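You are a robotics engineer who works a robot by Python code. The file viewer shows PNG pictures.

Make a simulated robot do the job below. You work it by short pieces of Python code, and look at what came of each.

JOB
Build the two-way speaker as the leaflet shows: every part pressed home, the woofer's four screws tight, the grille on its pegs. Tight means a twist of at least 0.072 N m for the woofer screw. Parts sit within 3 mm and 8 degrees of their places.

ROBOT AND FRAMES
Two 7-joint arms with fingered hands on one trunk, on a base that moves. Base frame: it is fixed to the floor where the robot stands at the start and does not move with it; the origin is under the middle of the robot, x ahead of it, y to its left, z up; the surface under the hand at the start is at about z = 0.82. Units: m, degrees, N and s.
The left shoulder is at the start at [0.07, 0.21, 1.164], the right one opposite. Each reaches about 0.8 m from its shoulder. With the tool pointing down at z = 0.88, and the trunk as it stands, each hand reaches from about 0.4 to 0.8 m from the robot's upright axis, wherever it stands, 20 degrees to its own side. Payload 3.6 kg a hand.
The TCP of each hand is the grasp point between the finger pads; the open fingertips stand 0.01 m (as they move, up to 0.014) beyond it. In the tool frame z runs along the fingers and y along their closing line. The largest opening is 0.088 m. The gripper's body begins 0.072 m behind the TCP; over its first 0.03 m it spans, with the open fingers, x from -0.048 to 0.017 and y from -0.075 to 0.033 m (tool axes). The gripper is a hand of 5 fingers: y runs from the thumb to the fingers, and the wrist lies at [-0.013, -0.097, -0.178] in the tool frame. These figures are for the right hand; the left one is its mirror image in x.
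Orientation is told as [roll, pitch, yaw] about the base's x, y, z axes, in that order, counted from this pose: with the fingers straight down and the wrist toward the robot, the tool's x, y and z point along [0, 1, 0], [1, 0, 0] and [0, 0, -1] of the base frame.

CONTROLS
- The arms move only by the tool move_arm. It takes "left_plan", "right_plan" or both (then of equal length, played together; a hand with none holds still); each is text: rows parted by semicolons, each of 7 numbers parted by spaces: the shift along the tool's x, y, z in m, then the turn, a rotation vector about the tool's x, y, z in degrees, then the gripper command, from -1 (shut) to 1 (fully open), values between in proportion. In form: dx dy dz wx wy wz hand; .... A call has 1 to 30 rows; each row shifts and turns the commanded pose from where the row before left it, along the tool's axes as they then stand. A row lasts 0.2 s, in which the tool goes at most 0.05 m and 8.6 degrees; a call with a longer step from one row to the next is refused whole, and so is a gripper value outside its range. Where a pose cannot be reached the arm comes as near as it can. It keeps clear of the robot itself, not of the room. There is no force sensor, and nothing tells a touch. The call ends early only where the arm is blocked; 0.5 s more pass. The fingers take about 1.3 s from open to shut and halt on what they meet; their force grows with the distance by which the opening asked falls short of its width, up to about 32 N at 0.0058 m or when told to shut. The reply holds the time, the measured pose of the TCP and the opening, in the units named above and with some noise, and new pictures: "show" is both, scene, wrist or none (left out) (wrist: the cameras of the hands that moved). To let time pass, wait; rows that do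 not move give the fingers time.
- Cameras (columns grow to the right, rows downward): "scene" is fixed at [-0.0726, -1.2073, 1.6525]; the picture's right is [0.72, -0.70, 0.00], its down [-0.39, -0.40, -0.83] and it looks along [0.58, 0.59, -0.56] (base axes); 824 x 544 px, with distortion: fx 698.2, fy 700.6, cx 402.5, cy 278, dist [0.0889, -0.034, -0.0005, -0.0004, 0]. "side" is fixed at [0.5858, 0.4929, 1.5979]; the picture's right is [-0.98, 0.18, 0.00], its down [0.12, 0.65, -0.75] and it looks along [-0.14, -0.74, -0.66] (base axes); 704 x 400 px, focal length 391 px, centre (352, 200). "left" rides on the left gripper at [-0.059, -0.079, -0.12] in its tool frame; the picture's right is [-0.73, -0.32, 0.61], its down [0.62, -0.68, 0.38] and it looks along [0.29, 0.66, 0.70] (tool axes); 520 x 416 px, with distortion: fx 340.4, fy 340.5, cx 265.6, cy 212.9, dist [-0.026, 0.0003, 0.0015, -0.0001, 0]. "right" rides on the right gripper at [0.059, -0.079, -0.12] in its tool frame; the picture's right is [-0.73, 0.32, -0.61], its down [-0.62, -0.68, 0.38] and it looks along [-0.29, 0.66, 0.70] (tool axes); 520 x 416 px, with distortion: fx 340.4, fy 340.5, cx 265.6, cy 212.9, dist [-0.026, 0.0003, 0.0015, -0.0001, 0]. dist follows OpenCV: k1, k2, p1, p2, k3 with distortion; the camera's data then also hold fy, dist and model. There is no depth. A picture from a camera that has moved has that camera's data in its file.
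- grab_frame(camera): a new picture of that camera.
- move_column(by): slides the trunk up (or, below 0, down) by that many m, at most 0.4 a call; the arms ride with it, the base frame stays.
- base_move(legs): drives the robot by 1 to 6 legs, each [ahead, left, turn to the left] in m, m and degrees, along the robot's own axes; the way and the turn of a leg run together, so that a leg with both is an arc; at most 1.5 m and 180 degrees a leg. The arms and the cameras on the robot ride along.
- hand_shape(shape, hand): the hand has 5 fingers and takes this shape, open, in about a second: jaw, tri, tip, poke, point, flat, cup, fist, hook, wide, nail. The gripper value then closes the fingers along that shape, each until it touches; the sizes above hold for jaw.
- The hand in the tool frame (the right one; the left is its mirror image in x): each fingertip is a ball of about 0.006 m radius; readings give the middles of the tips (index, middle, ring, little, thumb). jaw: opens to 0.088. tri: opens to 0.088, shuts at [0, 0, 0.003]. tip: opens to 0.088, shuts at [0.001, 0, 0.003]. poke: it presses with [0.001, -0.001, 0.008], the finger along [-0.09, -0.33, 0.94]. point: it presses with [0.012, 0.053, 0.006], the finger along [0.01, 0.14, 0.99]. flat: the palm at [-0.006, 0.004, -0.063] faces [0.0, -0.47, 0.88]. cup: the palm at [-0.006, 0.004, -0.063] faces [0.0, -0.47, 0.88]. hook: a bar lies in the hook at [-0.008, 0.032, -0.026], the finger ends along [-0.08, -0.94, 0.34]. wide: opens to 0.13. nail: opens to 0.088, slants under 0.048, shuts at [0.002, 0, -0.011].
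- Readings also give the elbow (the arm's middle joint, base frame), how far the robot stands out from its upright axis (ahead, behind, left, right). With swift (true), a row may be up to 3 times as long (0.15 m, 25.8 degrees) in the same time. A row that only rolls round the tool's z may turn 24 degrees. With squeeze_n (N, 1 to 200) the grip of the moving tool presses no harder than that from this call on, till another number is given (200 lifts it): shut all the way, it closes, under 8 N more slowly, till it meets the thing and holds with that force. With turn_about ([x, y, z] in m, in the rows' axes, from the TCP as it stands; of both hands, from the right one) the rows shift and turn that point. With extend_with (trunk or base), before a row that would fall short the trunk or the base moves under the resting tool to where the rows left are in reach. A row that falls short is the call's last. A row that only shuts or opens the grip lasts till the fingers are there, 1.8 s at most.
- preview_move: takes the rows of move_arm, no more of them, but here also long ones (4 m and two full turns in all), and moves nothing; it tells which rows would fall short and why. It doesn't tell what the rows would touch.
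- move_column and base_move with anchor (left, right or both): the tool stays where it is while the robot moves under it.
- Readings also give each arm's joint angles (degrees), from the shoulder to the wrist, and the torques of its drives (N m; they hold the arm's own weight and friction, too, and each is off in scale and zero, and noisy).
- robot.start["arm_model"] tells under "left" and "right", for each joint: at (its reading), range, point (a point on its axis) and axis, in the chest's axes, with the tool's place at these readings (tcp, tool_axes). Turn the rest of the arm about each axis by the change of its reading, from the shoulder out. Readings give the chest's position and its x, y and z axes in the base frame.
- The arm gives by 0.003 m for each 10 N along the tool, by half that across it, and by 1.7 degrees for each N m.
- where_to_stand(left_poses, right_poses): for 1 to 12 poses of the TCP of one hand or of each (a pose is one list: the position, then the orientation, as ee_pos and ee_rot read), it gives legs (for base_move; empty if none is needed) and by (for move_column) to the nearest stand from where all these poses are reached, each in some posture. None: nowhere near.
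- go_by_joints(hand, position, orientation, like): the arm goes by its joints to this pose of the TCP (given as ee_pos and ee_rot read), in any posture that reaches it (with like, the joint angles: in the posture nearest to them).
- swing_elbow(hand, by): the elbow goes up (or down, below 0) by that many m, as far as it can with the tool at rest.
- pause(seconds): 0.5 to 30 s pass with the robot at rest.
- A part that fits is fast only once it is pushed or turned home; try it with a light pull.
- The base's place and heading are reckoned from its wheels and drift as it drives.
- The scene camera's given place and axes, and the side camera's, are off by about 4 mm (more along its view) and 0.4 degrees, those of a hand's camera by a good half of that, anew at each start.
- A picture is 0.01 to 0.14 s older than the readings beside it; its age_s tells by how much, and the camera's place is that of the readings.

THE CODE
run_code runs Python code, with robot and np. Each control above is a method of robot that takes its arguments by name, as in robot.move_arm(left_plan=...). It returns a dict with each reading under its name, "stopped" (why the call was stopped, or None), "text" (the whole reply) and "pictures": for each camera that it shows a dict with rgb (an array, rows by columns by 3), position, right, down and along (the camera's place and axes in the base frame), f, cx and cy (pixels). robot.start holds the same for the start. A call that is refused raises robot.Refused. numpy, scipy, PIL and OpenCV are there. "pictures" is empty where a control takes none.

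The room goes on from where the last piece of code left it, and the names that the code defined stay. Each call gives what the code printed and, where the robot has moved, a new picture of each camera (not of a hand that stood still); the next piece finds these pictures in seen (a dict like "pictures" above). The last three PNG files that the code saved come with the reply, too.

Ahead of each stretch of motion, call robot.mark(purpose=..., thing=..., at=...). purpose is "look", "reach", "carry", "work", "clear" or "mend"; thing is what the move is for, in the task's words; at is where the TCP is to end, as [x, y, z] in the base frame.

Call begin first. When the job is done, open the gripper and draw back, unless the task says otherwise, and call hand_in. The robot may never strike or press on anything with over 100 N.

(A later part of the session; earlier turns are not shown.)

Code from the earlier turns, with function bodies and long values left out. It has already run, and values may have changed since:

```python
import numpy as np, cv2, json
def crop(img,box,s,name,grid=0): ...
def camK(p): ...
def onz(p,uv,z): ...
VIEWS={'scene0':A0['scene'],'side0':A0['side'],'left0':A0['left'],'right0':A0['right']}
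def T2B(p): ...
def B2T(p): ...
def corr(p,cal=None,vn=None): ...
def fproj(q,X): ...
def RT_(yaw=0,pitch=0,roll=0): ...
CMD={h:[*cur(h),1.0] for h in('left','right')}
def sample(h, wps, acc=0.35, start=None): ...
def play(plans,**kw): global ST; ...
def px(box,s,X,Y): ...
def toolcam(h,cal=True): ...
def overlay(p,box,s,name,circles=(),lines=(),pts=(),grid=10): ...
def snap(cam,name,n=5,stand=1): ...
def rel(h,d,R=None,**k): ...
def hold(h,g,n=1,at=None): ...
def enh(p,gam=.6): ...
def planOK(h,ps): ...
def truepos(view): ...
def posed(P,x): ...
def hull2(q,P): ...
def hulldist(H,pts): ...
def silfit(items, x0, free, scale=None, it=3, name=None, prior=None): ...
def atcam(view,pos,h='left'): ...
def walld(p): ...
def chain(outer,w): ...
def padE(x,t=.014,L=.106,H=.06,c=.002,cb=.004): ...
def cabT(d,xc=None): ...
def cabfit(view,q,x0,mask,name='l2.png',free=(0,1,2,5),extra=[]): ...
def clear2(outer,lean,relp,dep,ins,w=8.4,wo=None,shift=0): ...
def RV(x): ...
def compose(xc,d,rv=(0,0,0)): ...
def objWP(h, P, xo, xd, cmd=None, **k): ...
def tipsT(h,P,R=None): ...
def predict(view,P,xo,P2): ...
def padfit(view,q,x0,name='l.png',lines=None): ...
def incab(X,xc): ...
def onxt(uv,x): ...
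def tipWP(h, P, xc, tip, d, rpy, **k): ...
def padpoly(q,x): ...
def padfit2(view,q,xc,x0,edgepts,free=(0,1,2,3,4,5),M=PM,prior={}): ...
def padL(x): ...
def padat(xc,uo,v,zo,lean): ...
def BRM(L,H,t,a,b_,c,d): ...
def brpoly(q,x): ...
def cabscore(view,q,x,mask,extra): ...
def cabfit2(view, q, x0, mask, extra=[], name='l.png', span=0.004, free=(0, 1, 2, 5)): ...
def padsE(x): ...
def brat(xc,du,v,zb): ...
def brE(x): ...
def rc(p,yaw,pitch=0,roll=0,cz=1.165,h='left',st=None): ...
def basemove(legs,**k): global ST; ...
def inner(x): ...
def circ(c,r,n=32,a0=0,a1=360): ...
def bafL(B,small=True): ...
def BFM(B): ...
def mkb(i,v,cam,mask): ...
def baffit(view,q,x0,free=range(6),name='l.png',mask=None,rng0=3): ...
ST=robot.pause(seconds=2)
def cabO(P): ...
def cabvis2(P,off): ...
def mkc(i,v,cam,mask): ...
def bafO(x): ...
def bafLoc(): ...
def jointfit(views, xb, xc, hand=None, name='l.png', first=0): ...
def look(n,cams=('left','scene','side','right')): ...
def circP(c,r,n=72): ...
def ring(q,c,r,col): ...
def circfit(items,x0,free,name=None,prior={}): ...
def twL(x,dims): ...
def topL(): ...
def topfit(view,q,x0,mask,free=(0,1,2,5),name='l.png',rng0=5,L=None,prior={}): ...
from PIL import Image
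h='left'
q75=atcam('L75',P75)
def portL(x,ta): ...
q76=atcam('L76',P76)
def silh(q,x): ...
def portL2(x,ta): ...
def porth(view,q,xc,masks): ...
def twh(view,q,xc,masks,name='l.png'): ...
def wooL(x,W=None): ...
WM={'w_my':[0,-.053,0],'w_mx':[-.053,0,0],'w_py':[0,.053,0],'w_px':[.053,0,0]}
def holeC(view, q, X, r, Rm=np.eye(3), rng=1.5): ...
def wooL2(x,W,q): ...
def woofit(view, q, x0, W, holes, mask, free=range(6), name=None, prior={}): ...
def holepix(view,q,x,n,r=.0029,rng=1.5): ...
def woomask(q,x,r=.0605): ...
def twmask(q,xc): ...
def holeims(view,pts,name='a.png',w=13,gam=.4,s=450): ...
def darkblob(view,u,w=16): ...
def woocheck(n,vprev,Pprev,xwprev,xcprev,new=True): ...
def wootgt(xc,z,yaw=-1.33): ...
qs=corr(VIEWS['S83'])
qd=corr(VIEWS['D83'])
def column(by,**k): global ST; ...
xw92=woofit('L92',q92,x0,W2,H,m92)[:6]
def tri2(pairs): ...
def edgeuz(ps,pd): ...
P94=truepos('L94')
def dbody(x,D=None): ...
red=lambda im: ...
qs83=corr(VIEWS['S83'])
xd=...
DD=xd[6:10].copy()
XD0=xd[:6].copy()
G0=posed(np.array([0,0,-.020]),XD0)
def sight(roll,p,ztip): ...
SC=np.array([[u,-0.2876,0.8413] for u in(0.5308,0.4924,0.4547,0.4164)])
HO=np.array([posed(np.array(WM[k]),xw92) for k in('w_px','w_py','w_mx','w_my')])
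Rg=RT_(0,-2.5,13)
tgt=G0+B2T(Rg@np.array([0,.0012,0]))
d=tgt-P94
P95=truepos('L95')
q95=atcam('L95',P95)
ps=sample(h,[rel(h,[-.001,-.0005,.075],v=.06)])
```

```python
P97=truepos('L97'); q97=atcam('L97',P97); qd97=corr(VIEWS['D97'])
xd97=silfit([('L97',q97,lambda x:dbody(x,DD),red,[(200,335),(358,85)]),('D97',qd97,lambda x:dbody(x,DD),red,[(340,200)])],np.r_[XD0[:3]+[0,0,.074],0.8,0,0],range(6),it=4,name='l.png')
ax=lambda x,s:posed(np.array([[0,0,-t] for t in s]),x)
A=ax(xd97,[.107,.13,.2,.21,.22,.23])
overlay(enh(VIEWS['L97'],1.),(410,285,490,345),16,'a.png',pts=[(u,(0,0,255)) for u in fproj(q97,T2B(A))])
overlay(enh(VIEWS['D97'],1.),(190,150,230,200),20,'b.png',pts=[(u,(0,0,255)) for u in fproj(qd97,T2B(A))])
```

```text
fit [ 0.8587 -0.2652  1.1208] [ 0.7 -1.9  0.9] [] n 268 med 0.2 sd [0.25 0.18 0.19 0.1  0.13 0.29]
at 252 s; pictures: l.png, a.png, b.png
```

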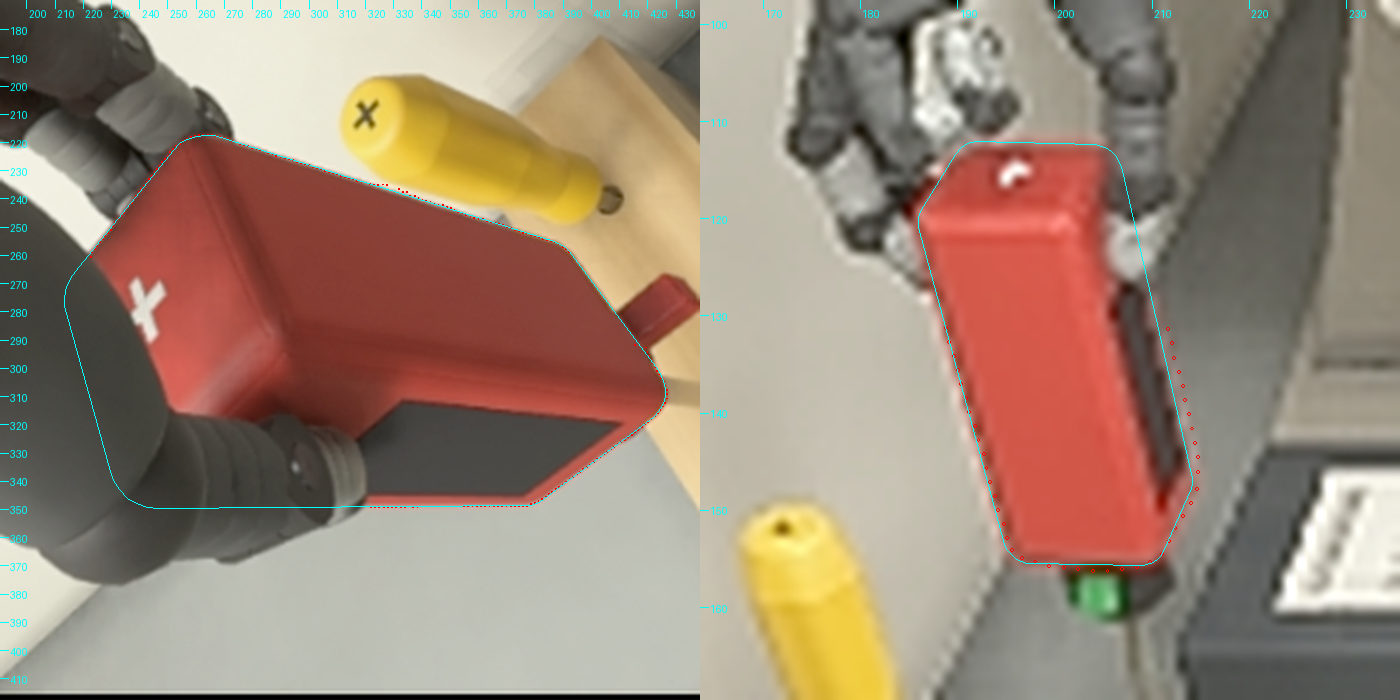

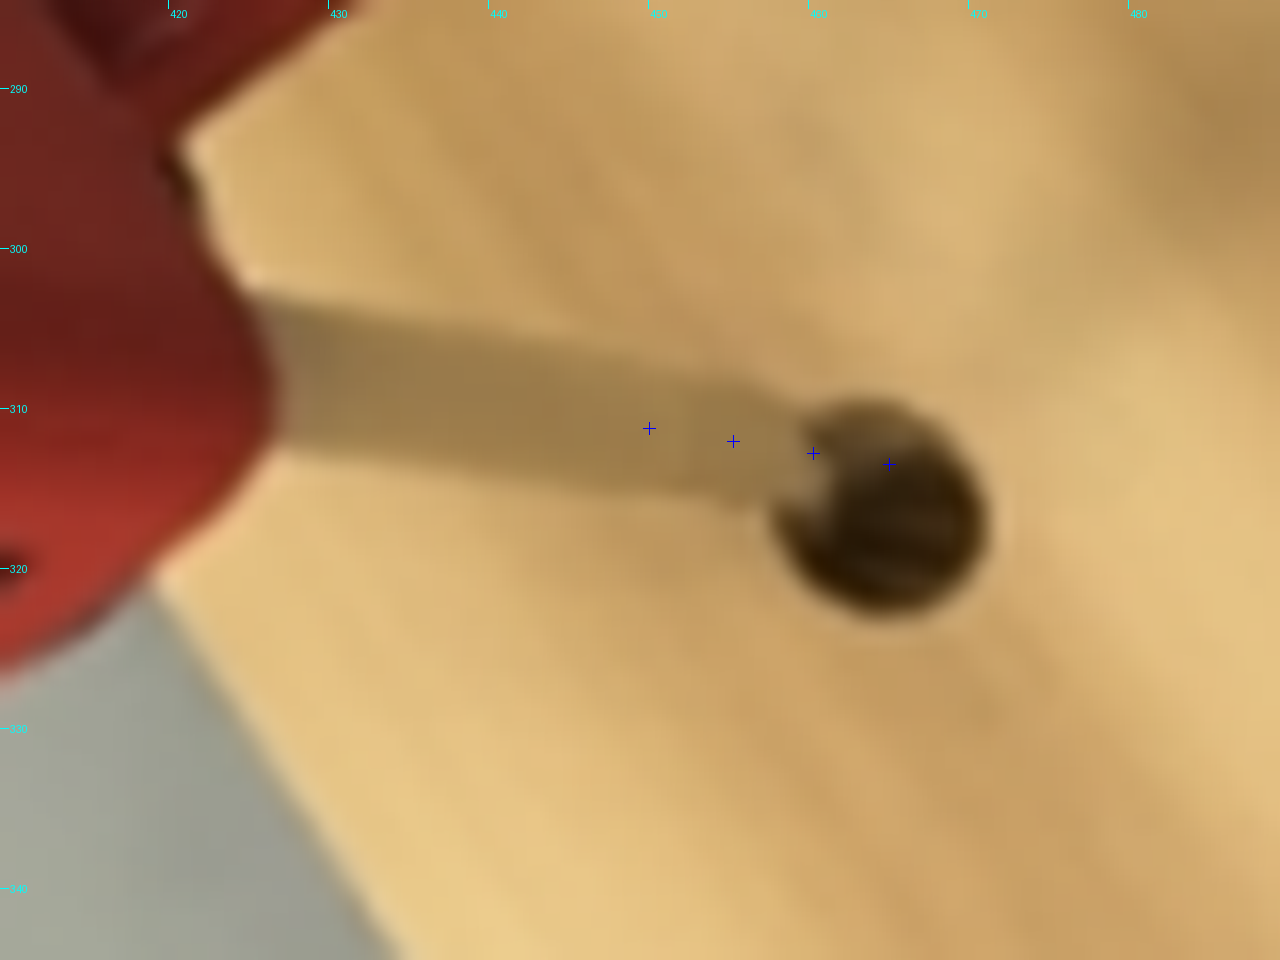

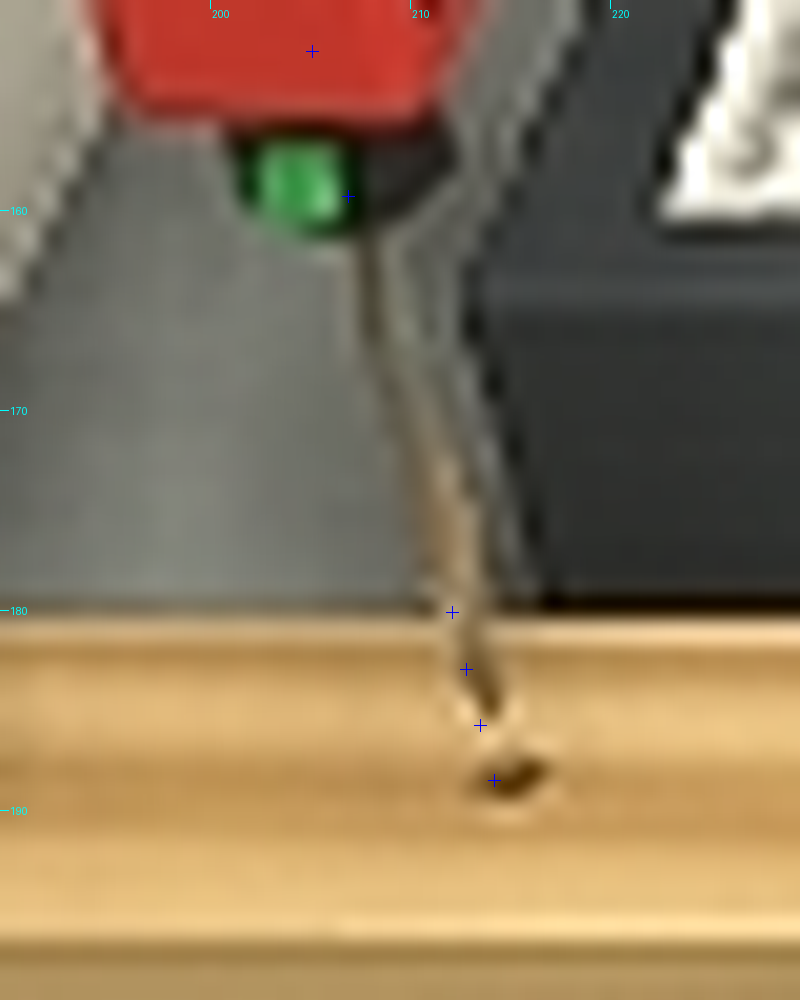

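```python
BH=B2T(onz(q97,(464.4,316.2),.893)); print('block hole',BH,B2T(onz(qd97,(215,188.3),.893)))
print('tray wall top',tri2([(qs,(282.5,182.5)),(qd,(201,365))]))
crop(enh(VIEWS['S83'],.8),(265,170,305,210),12,'a.png',10); crop(enh(VIEWS['D92'],.8),(190,345,230,385),12,'b.png',10)
LT=.219
def tipof(xd): return posed(np.array([0,0,-LT]),xd)
def drvWP(P,xd,tip,yaw,cmd=None,**k): return objWP('left',P,xd,np.r_[np.array(tip)+[0,0,LT],0,0,yaw],cmd=cmd,**k)
t0=tipof(xd97); print(t0)
wps=[drvWP(P97,xd97,t0+[-.015,0,.014],-2,v=.1,b=.01),drvWP(P97,xd97,[.76,-.27,.925],-20,b=.04),drvWP(P97,xd97,SC[0]+[.03,0,.05],-85,b=.03),drvWP(P97,xd97,SC[0]+[0,0,.02],-90,v=.08)]
ps=sample(h,wps); print(len(ps),planOK(h,ps))
```

```text
block hole [ 0.8646 -0.2612  0.893 ] [ 0.8634 -0.261   0.893 ]
tray wall top (array([0.7647, 0.2394, 0.8756]), [array([-0.,  0.]), array([-0., -0.])])
[ 0.8661 -0.2626  0.902 ]
17 True
at 252 s; pictures: scene, side, a.png, b.png
```

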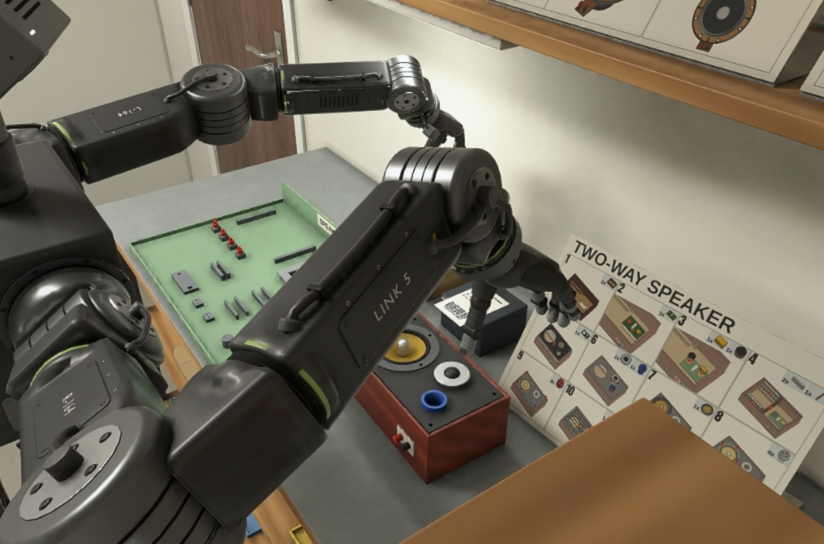

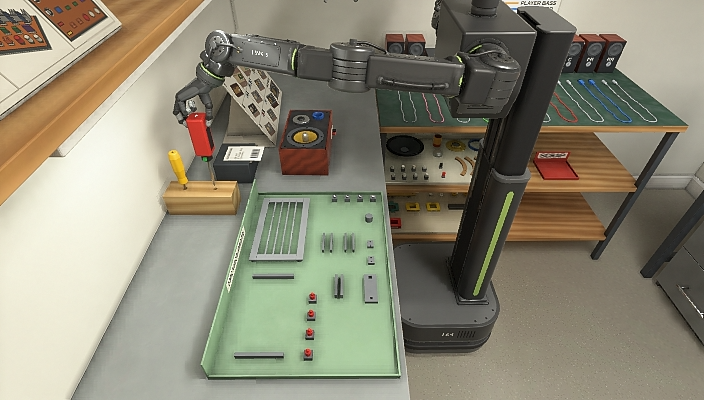

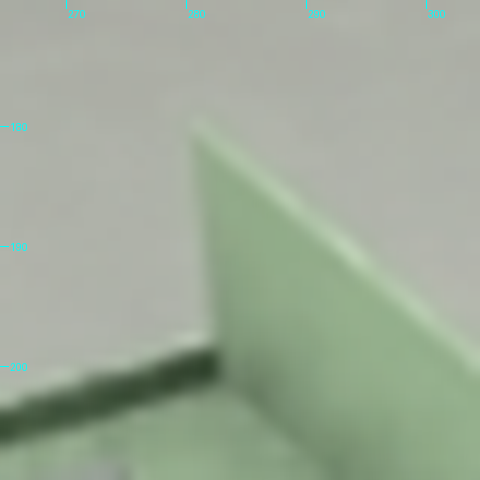

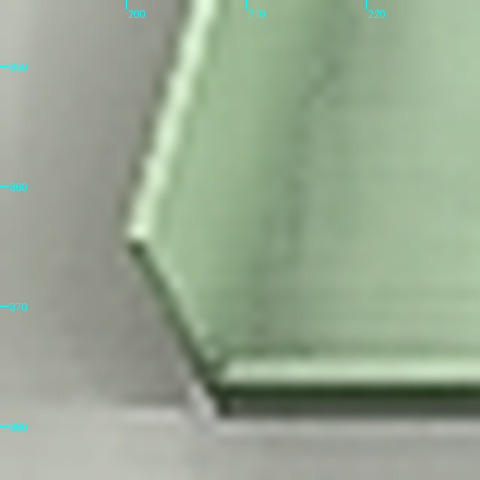

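```python
robot.mark(purpose='reach',thing='woofer screw',at=list(wps[-1]['p']))
play({h:ps},squeeze_n=25)
def drvlook(n,vprev,Pprev,xprev,cams=('left','side','scene'),nn=8):
    v='L%d'%n; snap('left',v,n=nn); look(n,[c for c in cams if c!='left'])
    P=truepos(v); q=atcam(v,P); x0=predict(vprev,Pprev,xprev,P)
    x=silfit([(v,q,lambda x:dbody(x,DD),red,[(200,335),(358,85)])],x0,range(6),it=3,prior={0:(x0[0],.002),1:(x0[1],.002),2:(x0[2],.001)})
    print('slip',np.round((x-x0)*[1000,1000,1000,1,1,1],2),'tip',tipof(x),'moved',np.round((tipof(x)-tipof(x0))*1000,1))
    return P,q,x
P98,q98,xd98=drvlook(98,'L97',P97,xd97)
def tipview(v,q,x,extra=(),name='a.png',box=(425,285,505,345),gam=.8):
    overlay(enh(VIEWS[v],gam),box,16,name,pts=[(u,(0,0,255)) for u in fproj(q,T2B(ax(x,[.18,.2,LT])))],lines=[ring(q,c,r,(255,0,0)) for c,r in extra])
tipview('L98',q98,xd98,[(SC[0],.004)])
```

```text
TEXT: ["left joints allow a turn about the tool's z of: [160.0, -60.0]"]
left t 256.8 T [ 0.5328 -0.2908  1.0597] rpy [ 12.1  -0.9 -90.6] err mm [ 1.3  0.6 -1.5] deg [-0.3  0.2  0.3] w 0.0288 chest 1.2301 
   q [98.8, 63.3, -99.0, 123.8, 105.9, -49.1, -40.5] 
   tq [15.17, -1.68, 5.89, -0.49, 0.3, 0.86, 0.06] stopped None
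L98 tool by cam pose [ 0.5313 -0.2903  1.0617] minus cmd [-0.1  1.1  0.4] [-0.33  0.09  0.26]
fit [ 0.5315 -0.2872  1.0811] [  0.4   0.1 -91.2] [] n 230 med 0.14 sd [0.18 0.26 0.2  0.08 0.17 0.24]
slip [ 0.15 -0.18 -0.12  0.43  0.06 -1.18] tip [ 0.5324 -0.286   0.8621] moved [ 1.1  1.  -0.1]
at 257 s; pictures: scene, left, side, a.png
```

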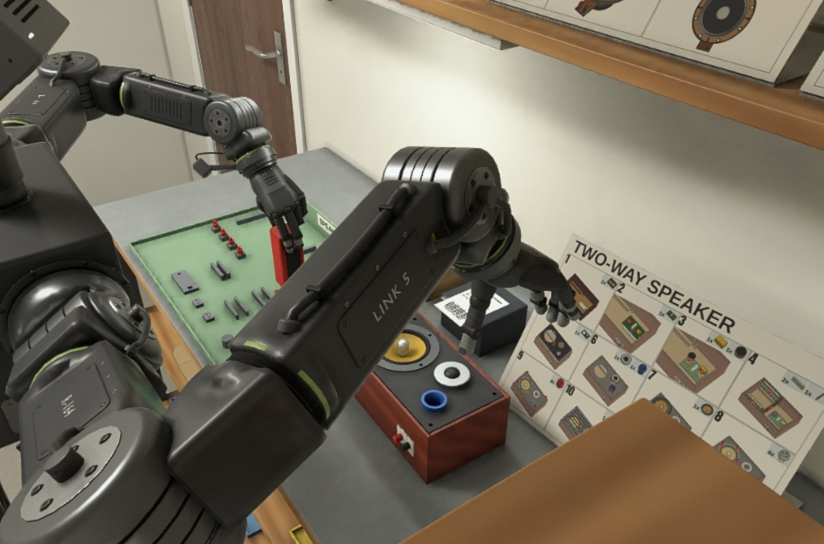

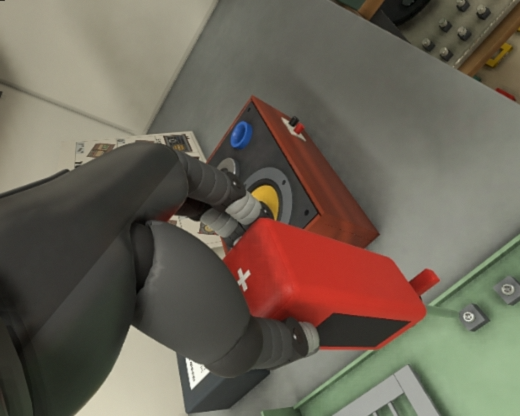

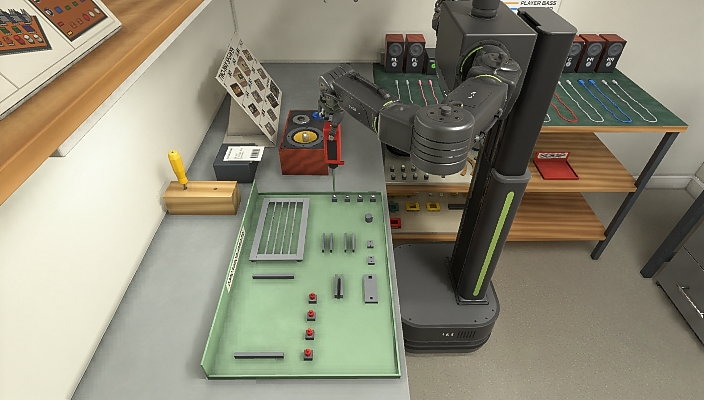

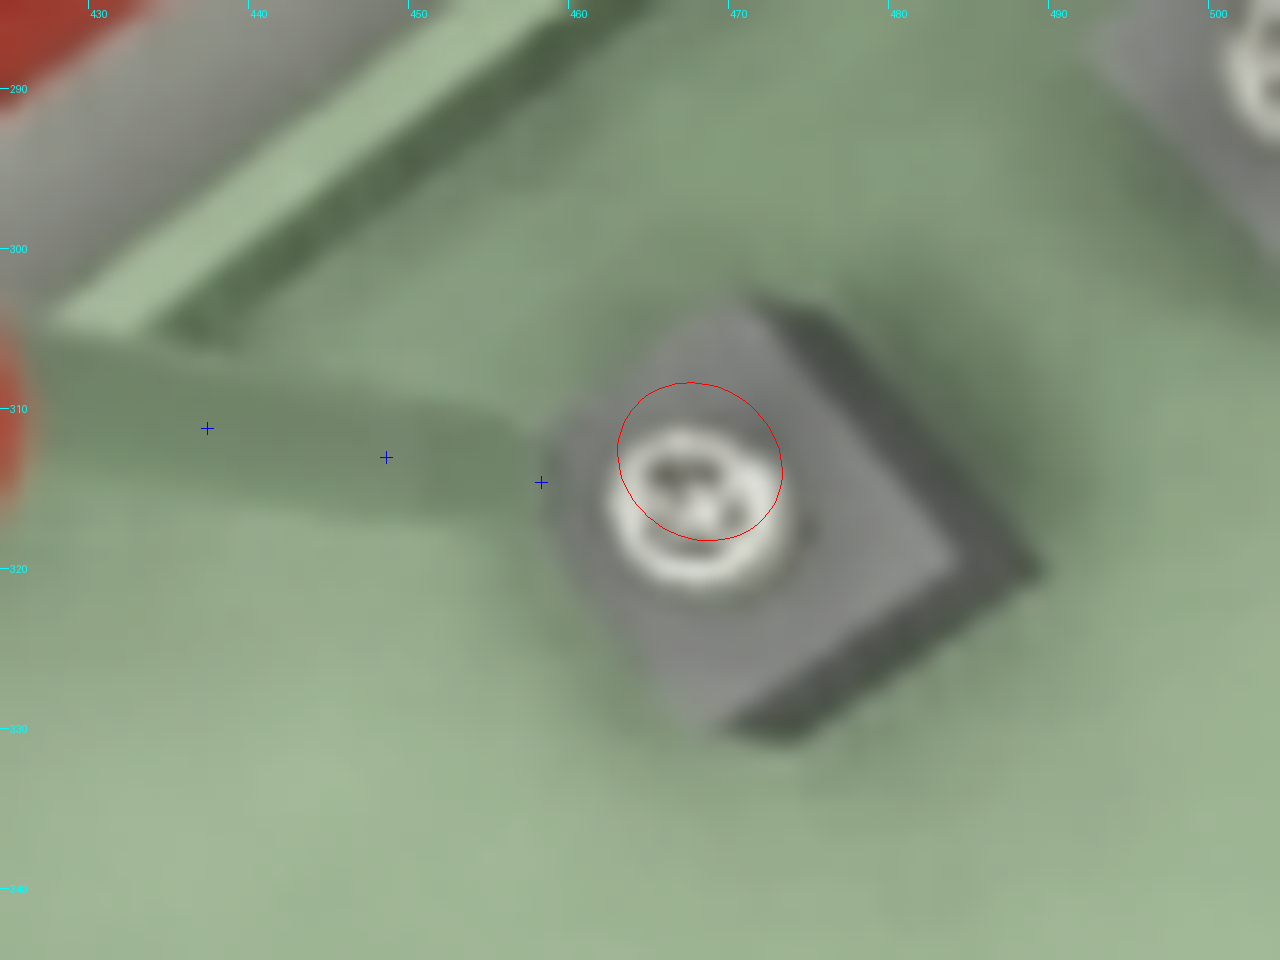

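```python
def headpix(view,u,r=7):
    g=VIEWS[view]['rgb'].astype(float); g=g.min(2); x0,y0=int(round(u[0]))-r-3,int(round(u[1]))-r-3
    s=cv2.resize(g[y0:y0+2*r+7,x0:x0+2*r+7],None,fx=8,fy=8,interpolation=cv2.INTER_CUBIC)
    bg=np.median(np.r_[s[0],s[-1],s[:,0],s[:,-1]]); m=(s>bg+.42*(np.percentile(s,97)-bg)).astype(np.uint8)
    n,lab,stt,_=cv2.connectedComponentsWithStats(m); k=1+stt[1:,4].argmax(); ys,xs=np.nonzero(lab==k)
    Hh=cv2.convexHull(np.c_[xs,ys].astype(np.int32)); M=cv2.moments(Hh)
    return np.array([x0+(M['m10']/M['m00']+.5)/8-.5,y0+(M['m01']/M['m00']+.5)/8-.5]),np.sqrt(M['m00']/np.pi)/8
u1,r1=headpix('L98',(468,316)); u2,r2=headpix('L98',(507,288)); print(u1,r1,u2,r2)
b76=(235,130,385,205)
print(tri2([(q98,u2),(q76,px(b76,9,163,424)),(q75,px((180,160,460,416),4,423,157))]))
print(tri2([(q98,u2),(q76,px(b76,9,163,424)),(qs83,px((60,180,300,544),3,597,541))]))
for z in (.840,.8413): print(z,B2T(onz(q98,u1,z)),B2T(onz(q98,u2,z)),B2T(onz(q76,px(b76,9,163,424),z)))
# block top corners
b=(425,285,505,345); C=[px(b,16,*p) for p in((735,293),(965,560),(703,738))]
for z in (.837,.8385): X=np.array([B2T(onz(q98,c,z)) for c in C]); print(z,(X[0]+X[2])/2,np.linalg.norm(X[0]-X[1]),np.linalg.norm(X[1]-X[2]))
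crop(enh(VIEWS['D98'],.8),(315,150,375,210),16,'a.png',10)
```

```text
[467.9829 316.3023] 5.098234169170259 [507.3808 288.7607] 5.772182656317622
(array([ 0.4942, -0.2872,  0.8386]), [array([-0.3, -1.3]), array([0.2, 0.6]), array([-0.8,  0.6])])
(array([ 0.4788, -0.2833,  0.841 ]), [array([19.8, -9.7]), array([14. , -0.1]), array([11.3, -8.4])])
0.84 [ 0.5329 -0.2862  0.84  ] [ 0.4945 -0.286   0.84  ] [ 0.4931 -0.2867  0.84  ]
0.8413 [ 0.5325 -0.2859  0.8413] [ 0.4943 -0.2857  0.8413] [ 0.4918 -0.2858  0.8413]
0.837 [ 0.5328 -0.286   0.837 ] 0.016452320903925108 0.01644794919550588
0.8385 [ 0.5324 -0.2857  0.8385] 0.016376849303166238 0.01637249764905032
at 257 s; pictures: a.png
```

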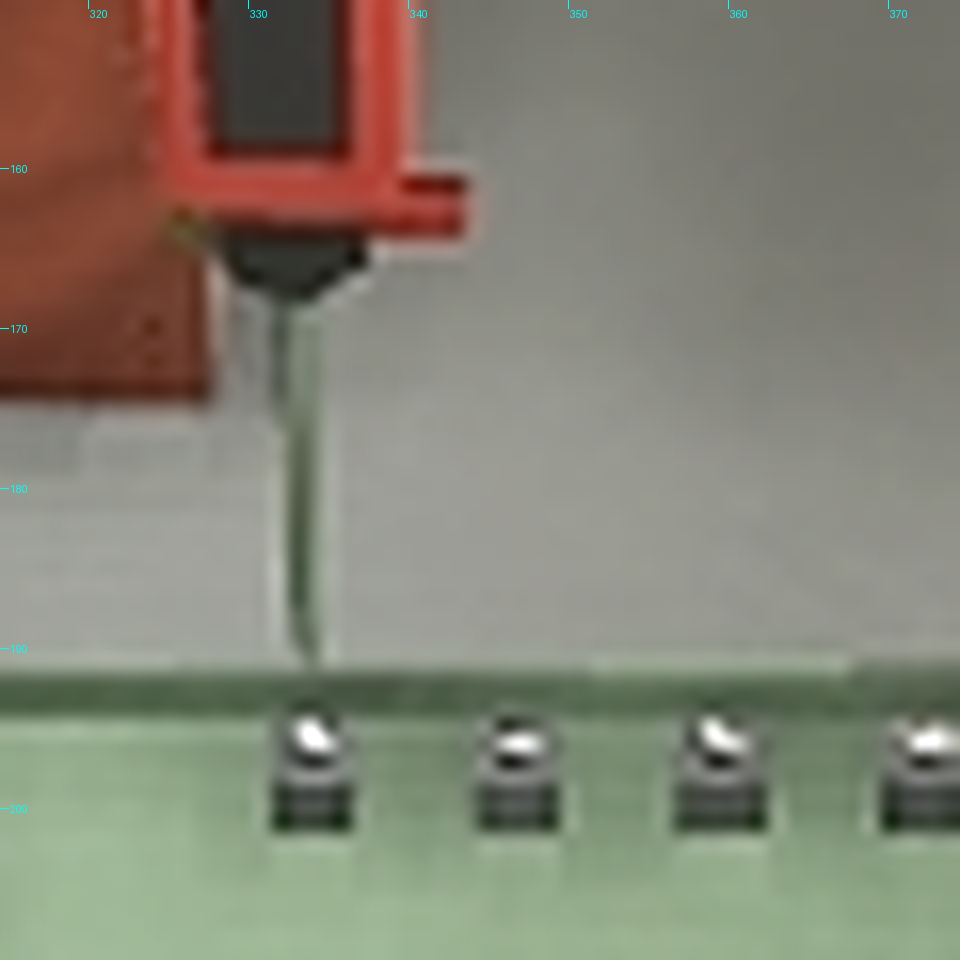

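```python
S1=B2T(onz(q98,u1,.840)); d=S1+[0,0,.003]-tipof(xd98); print(d*1000)
play({h:sample(h,[rel(h,d,v=.04)])},squeeze_n=25)
P99,q99,xd99=drvlook(99,'L98',P98,xd98,cams=('left','side'))
tipview('L99',q99,xd99,[(S1,.004)])
u,r=headpix('L99',fproj(q99,T2B(S1))[0]); print(u,r,(B2T(onz(q99,u,.840))-tipof(xd99))*1000)
```

```text
[  0.4669  -0.1549 -19.0814]
TEXT: ["left joints allow a turn about the tool's z of: [160.0, -70.0]"]
left t 257.8 T [ 0.5323 -0.2907  1.0411] rpy [ 12.1  -0.9 -90.6] err mm [ 0.4  0.9 -1. ] deg [-0.3  0.2  0.3] w 0.0284 chest 1.2301 
   q [96.4, 63.0, -100.0, 123.5, 103.7, -47.2, -41.0] 
   tq [14.15, -1.37, 5.48, -0.16, 0.18, 0.98, 0.09] stopped None
L99 tool by cam pose [ 0.5329 -0.2896  1.0422] minus cmd [0.9 2.  0. ] [-0.35  0.11  0.24]
fit [ 0.5317 -0.2869  1.062 ] [  0.4   0.  -90.5] [] n 229 med 0.1 sd [0.17 0.25 0.19 0.07 0.16 0.24]
slip [-0.32 -0.13 -0.02 -0.06 -0.01  0.73] tip [ 0.5325 -0.2859  0.843 ] moved [-0.4 -0.3 -0. ]
[461.8577 316.0602] 4.292686601052831 [-0.2491  1.863  -3.0057]
at 258 s; pictures: scene, left, side, a.png
```

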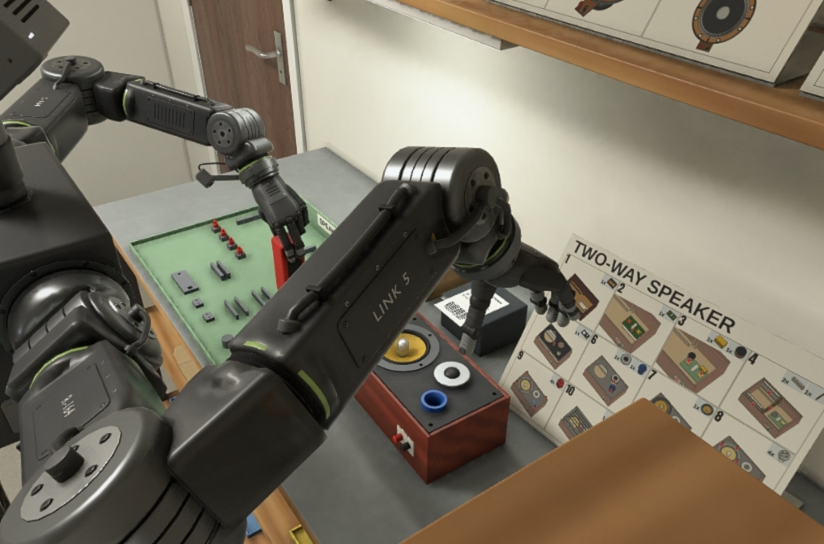

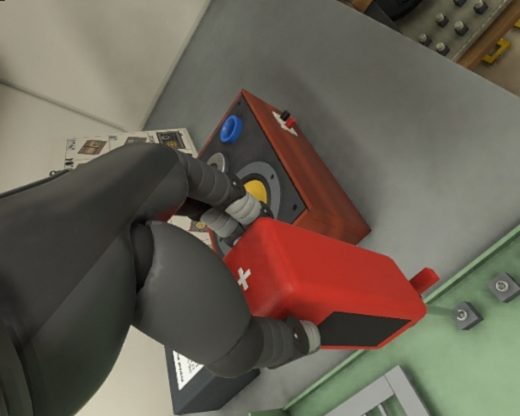

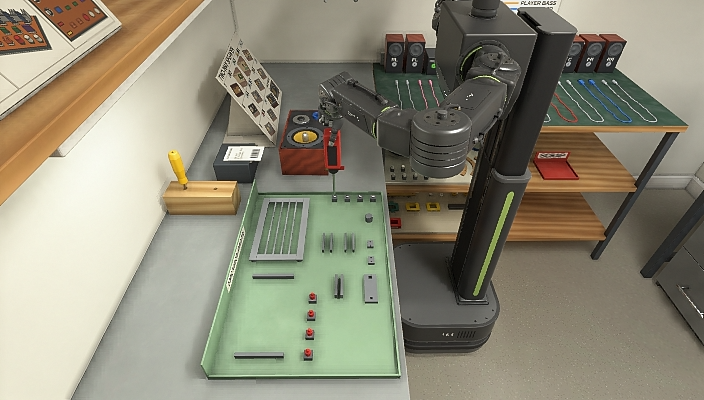

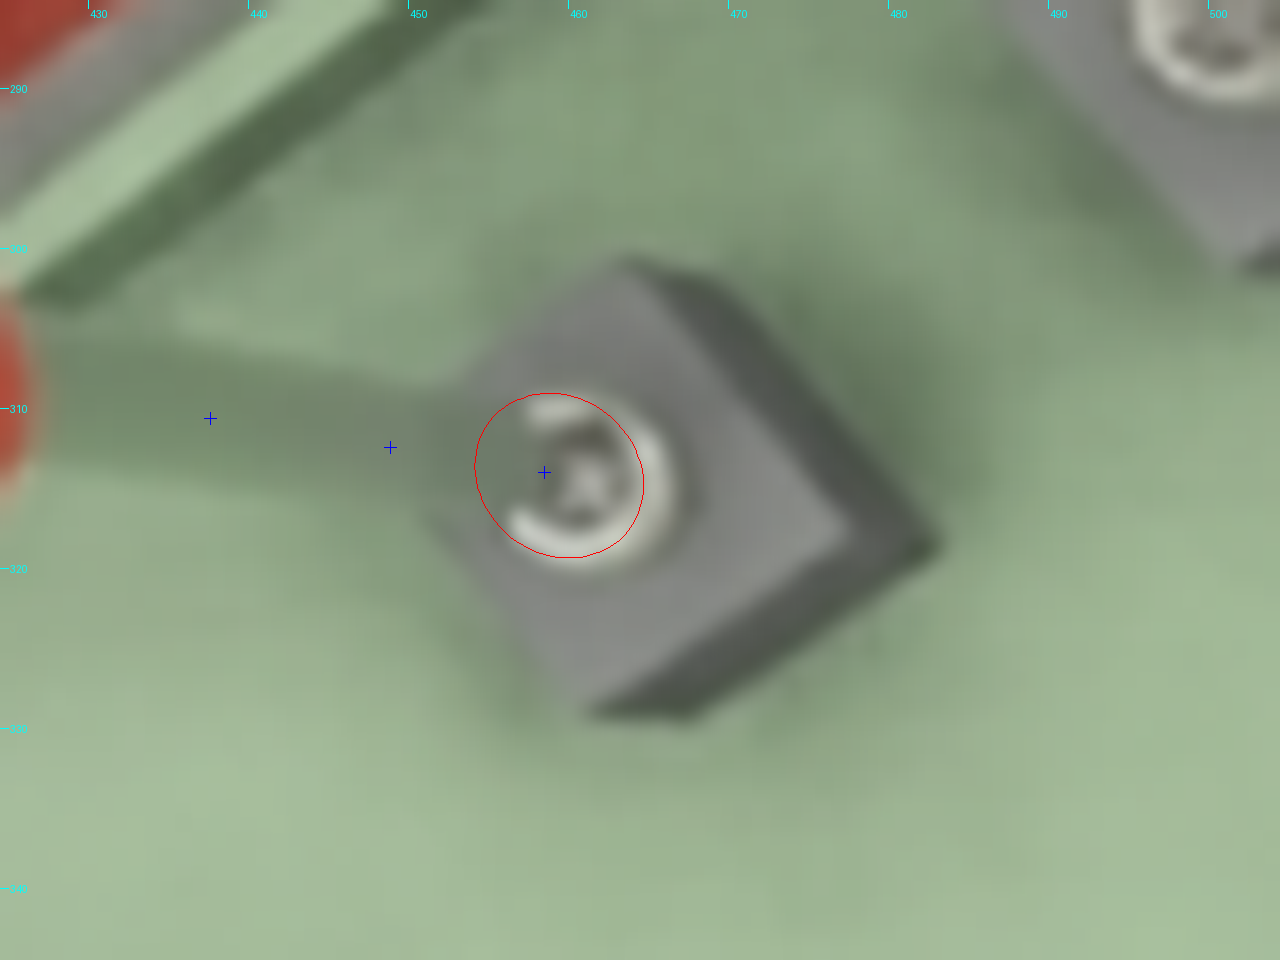

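```python
S1=B2T(onz(q99,(460.6,314.6),.840)); d=S1-tipof(xd99); print(d*1000)
play({h:sample(h,[rel(h,np.r_[d[:2],-.0015],v=.015,b=.0005),rel(h,np.r_[d[:2],-.007],v=.012)])},squeeze_n=25)
P100,q100,xd100=drvlook(100,'L99',P99,xd99,cams=('left','side'))
tipview('L100',q100,xd100,[(S1,.004)])
```

```text
[-0.1951  0.469  -3.0057]
TEXT: ["left joints allow a turn about the tool's z of: [160.0, -70.0]"]
left t 259.0 T [ 0.5333 -0.2909  1.0389] rpy [ 12.3  -0.9 -90.6] err mm [1.5 0.2 3.8] deg [-0.3  0.   0.3] w 0.029 chest 1.2314 
   q [97.2, 62.8, -101.8, 123.3, 103.6, -45.9, -41.4] 
   tq [9.65, -1.78, 2.25, -0.17, -0.09, -0.32, 0.09] stopped None
L100 tool by cam pose [ 0.5338 -0.2904  1.0395] minus cmd [2.  0.7 4.4] [-0.25 -0.17  0.31]
fit [ 0.5332 -0.2872  1.0607] [  0.1   0.4 -89.1] [] n 230 med 0.11 sd [0.18 0.25 0.19 0.08 0.17 0.25]
slip [ 0.63  0.27  1.16 -0.32  0.39  1.34] tip [ 0.5323 -0.286   0.8418] moved [-1.1  0.4  1.2]
at 261 s; pictures: scene, left, side, a.png
```

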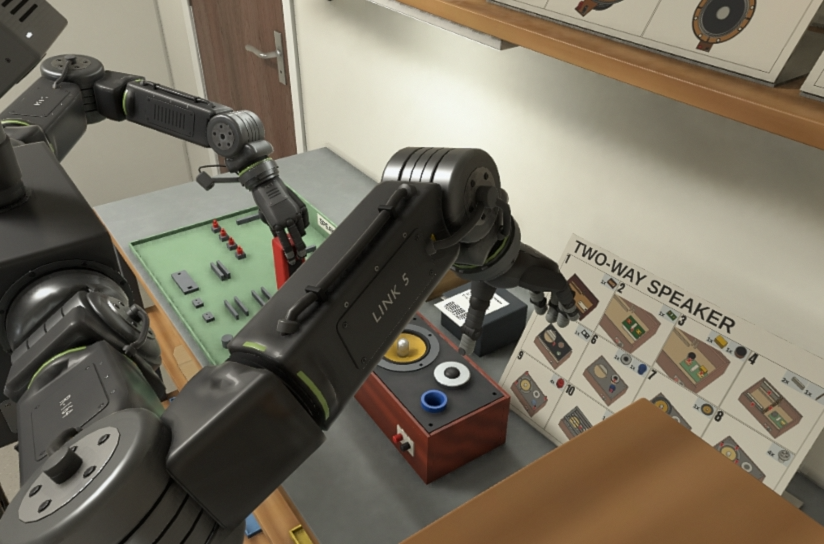

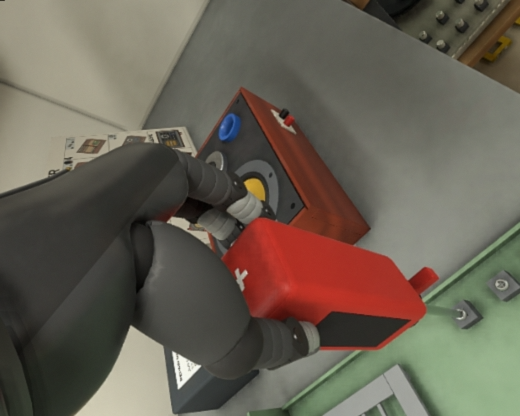

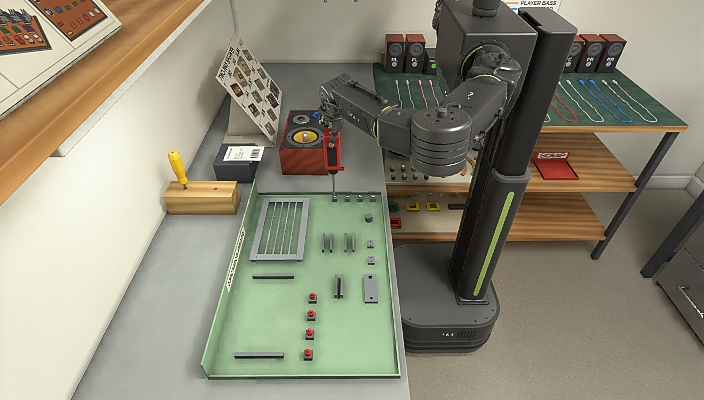

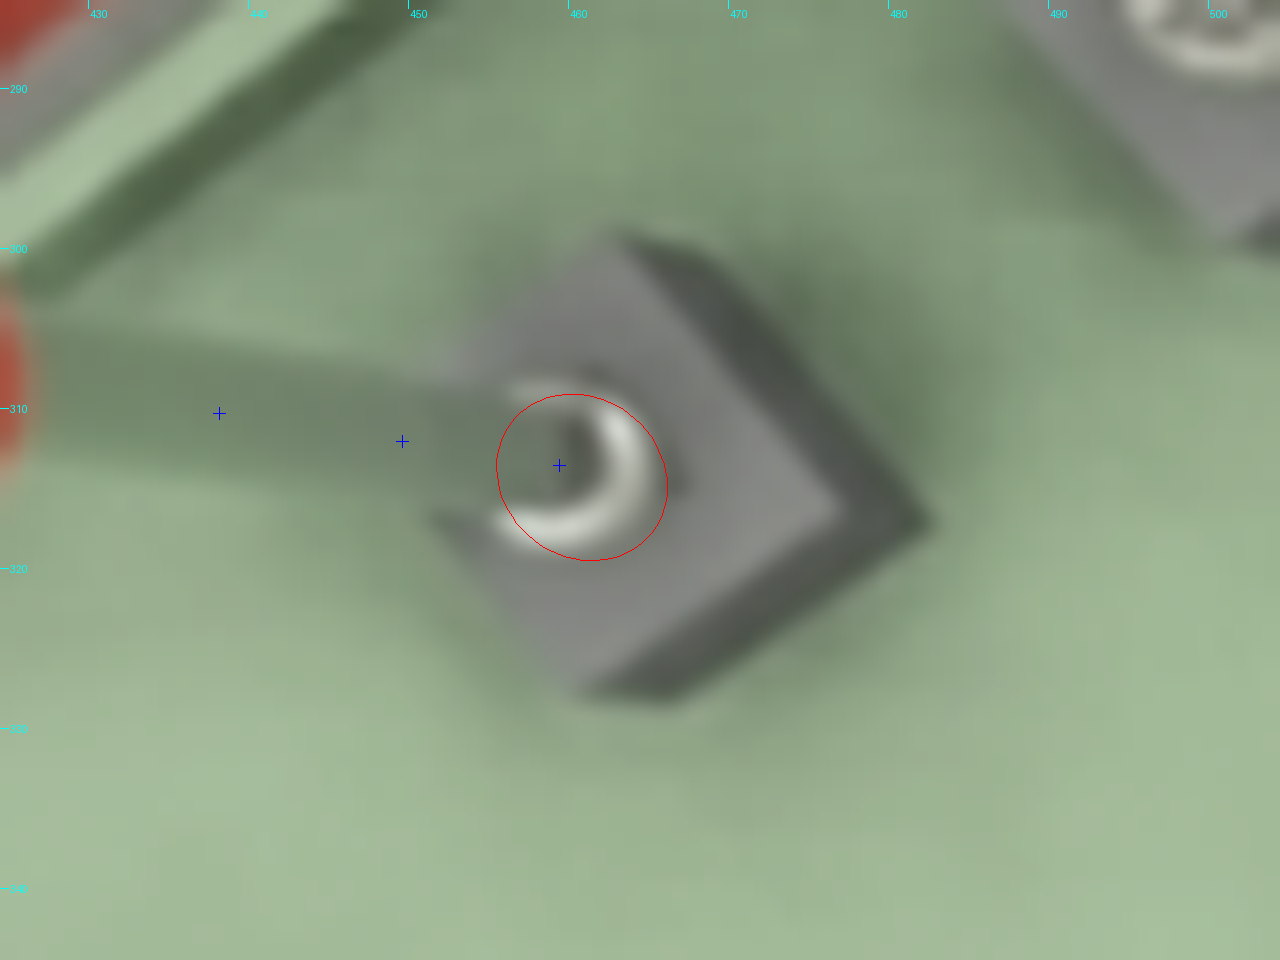

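```python
robot.mark(purpose='carry',thing='woofer screw',at=list(CMD[h][0]+[0,0,.032]))
play({h:sample(h,[rel(h,[0,0,.018],v=.025,b=.001),rel(h,[0,0,.032],v=.04)])},squeeze_n=25)
P101,q101,xd101=drvlook(101,'L100',P100,xd100,cams=('left','side'))
tipview('L101',q101,xd101,[(S1,.004)])
crop(enh(VIEWS['D101'],.8),(315,150,375,210),14,'b.png',10)
```

```text
TEXT: ["left joints allow a turn about the tool's z of: [150.0, -60.0]"]
left t 262.6 T [ 0.5327 -0.2897  1.0677] rpy [ 12.1  -0.9 -90.7] err mm [0.9 1.4 0.6] deg [-0.3  0.2  0.2] w 0.0282 chest 1.2297 
   q [99.6, 63.3, -98.9, 123.5, 106.8, -49.7, -40.8] 
   tq [14.72, -1.23, 5.62, -0.66, 0.3, 0.86, 0.03] stopped None
L101 tool by cam pose [ 0.5321 -0.2906  1.0675] minus cmd [0.4 0.5 0.3] [-0.32 -0.01  0.28]
fit [ 0.5314 -0.2866  1.0885] [  1.2  -0.8 -90. ] [] n 230 med 0.1 sd [0.18 0.25 0.2  0.08 0.16 0.24]
slip [-0.73  0.05 -0.63  1.18 -1.26 -0.85] tip [ 0.5364 -0.2856  0.8695] moved [ 5.2 -0.2 -0.6]
at 263 s; pictures: scene, left, side, a.png, b.png
```

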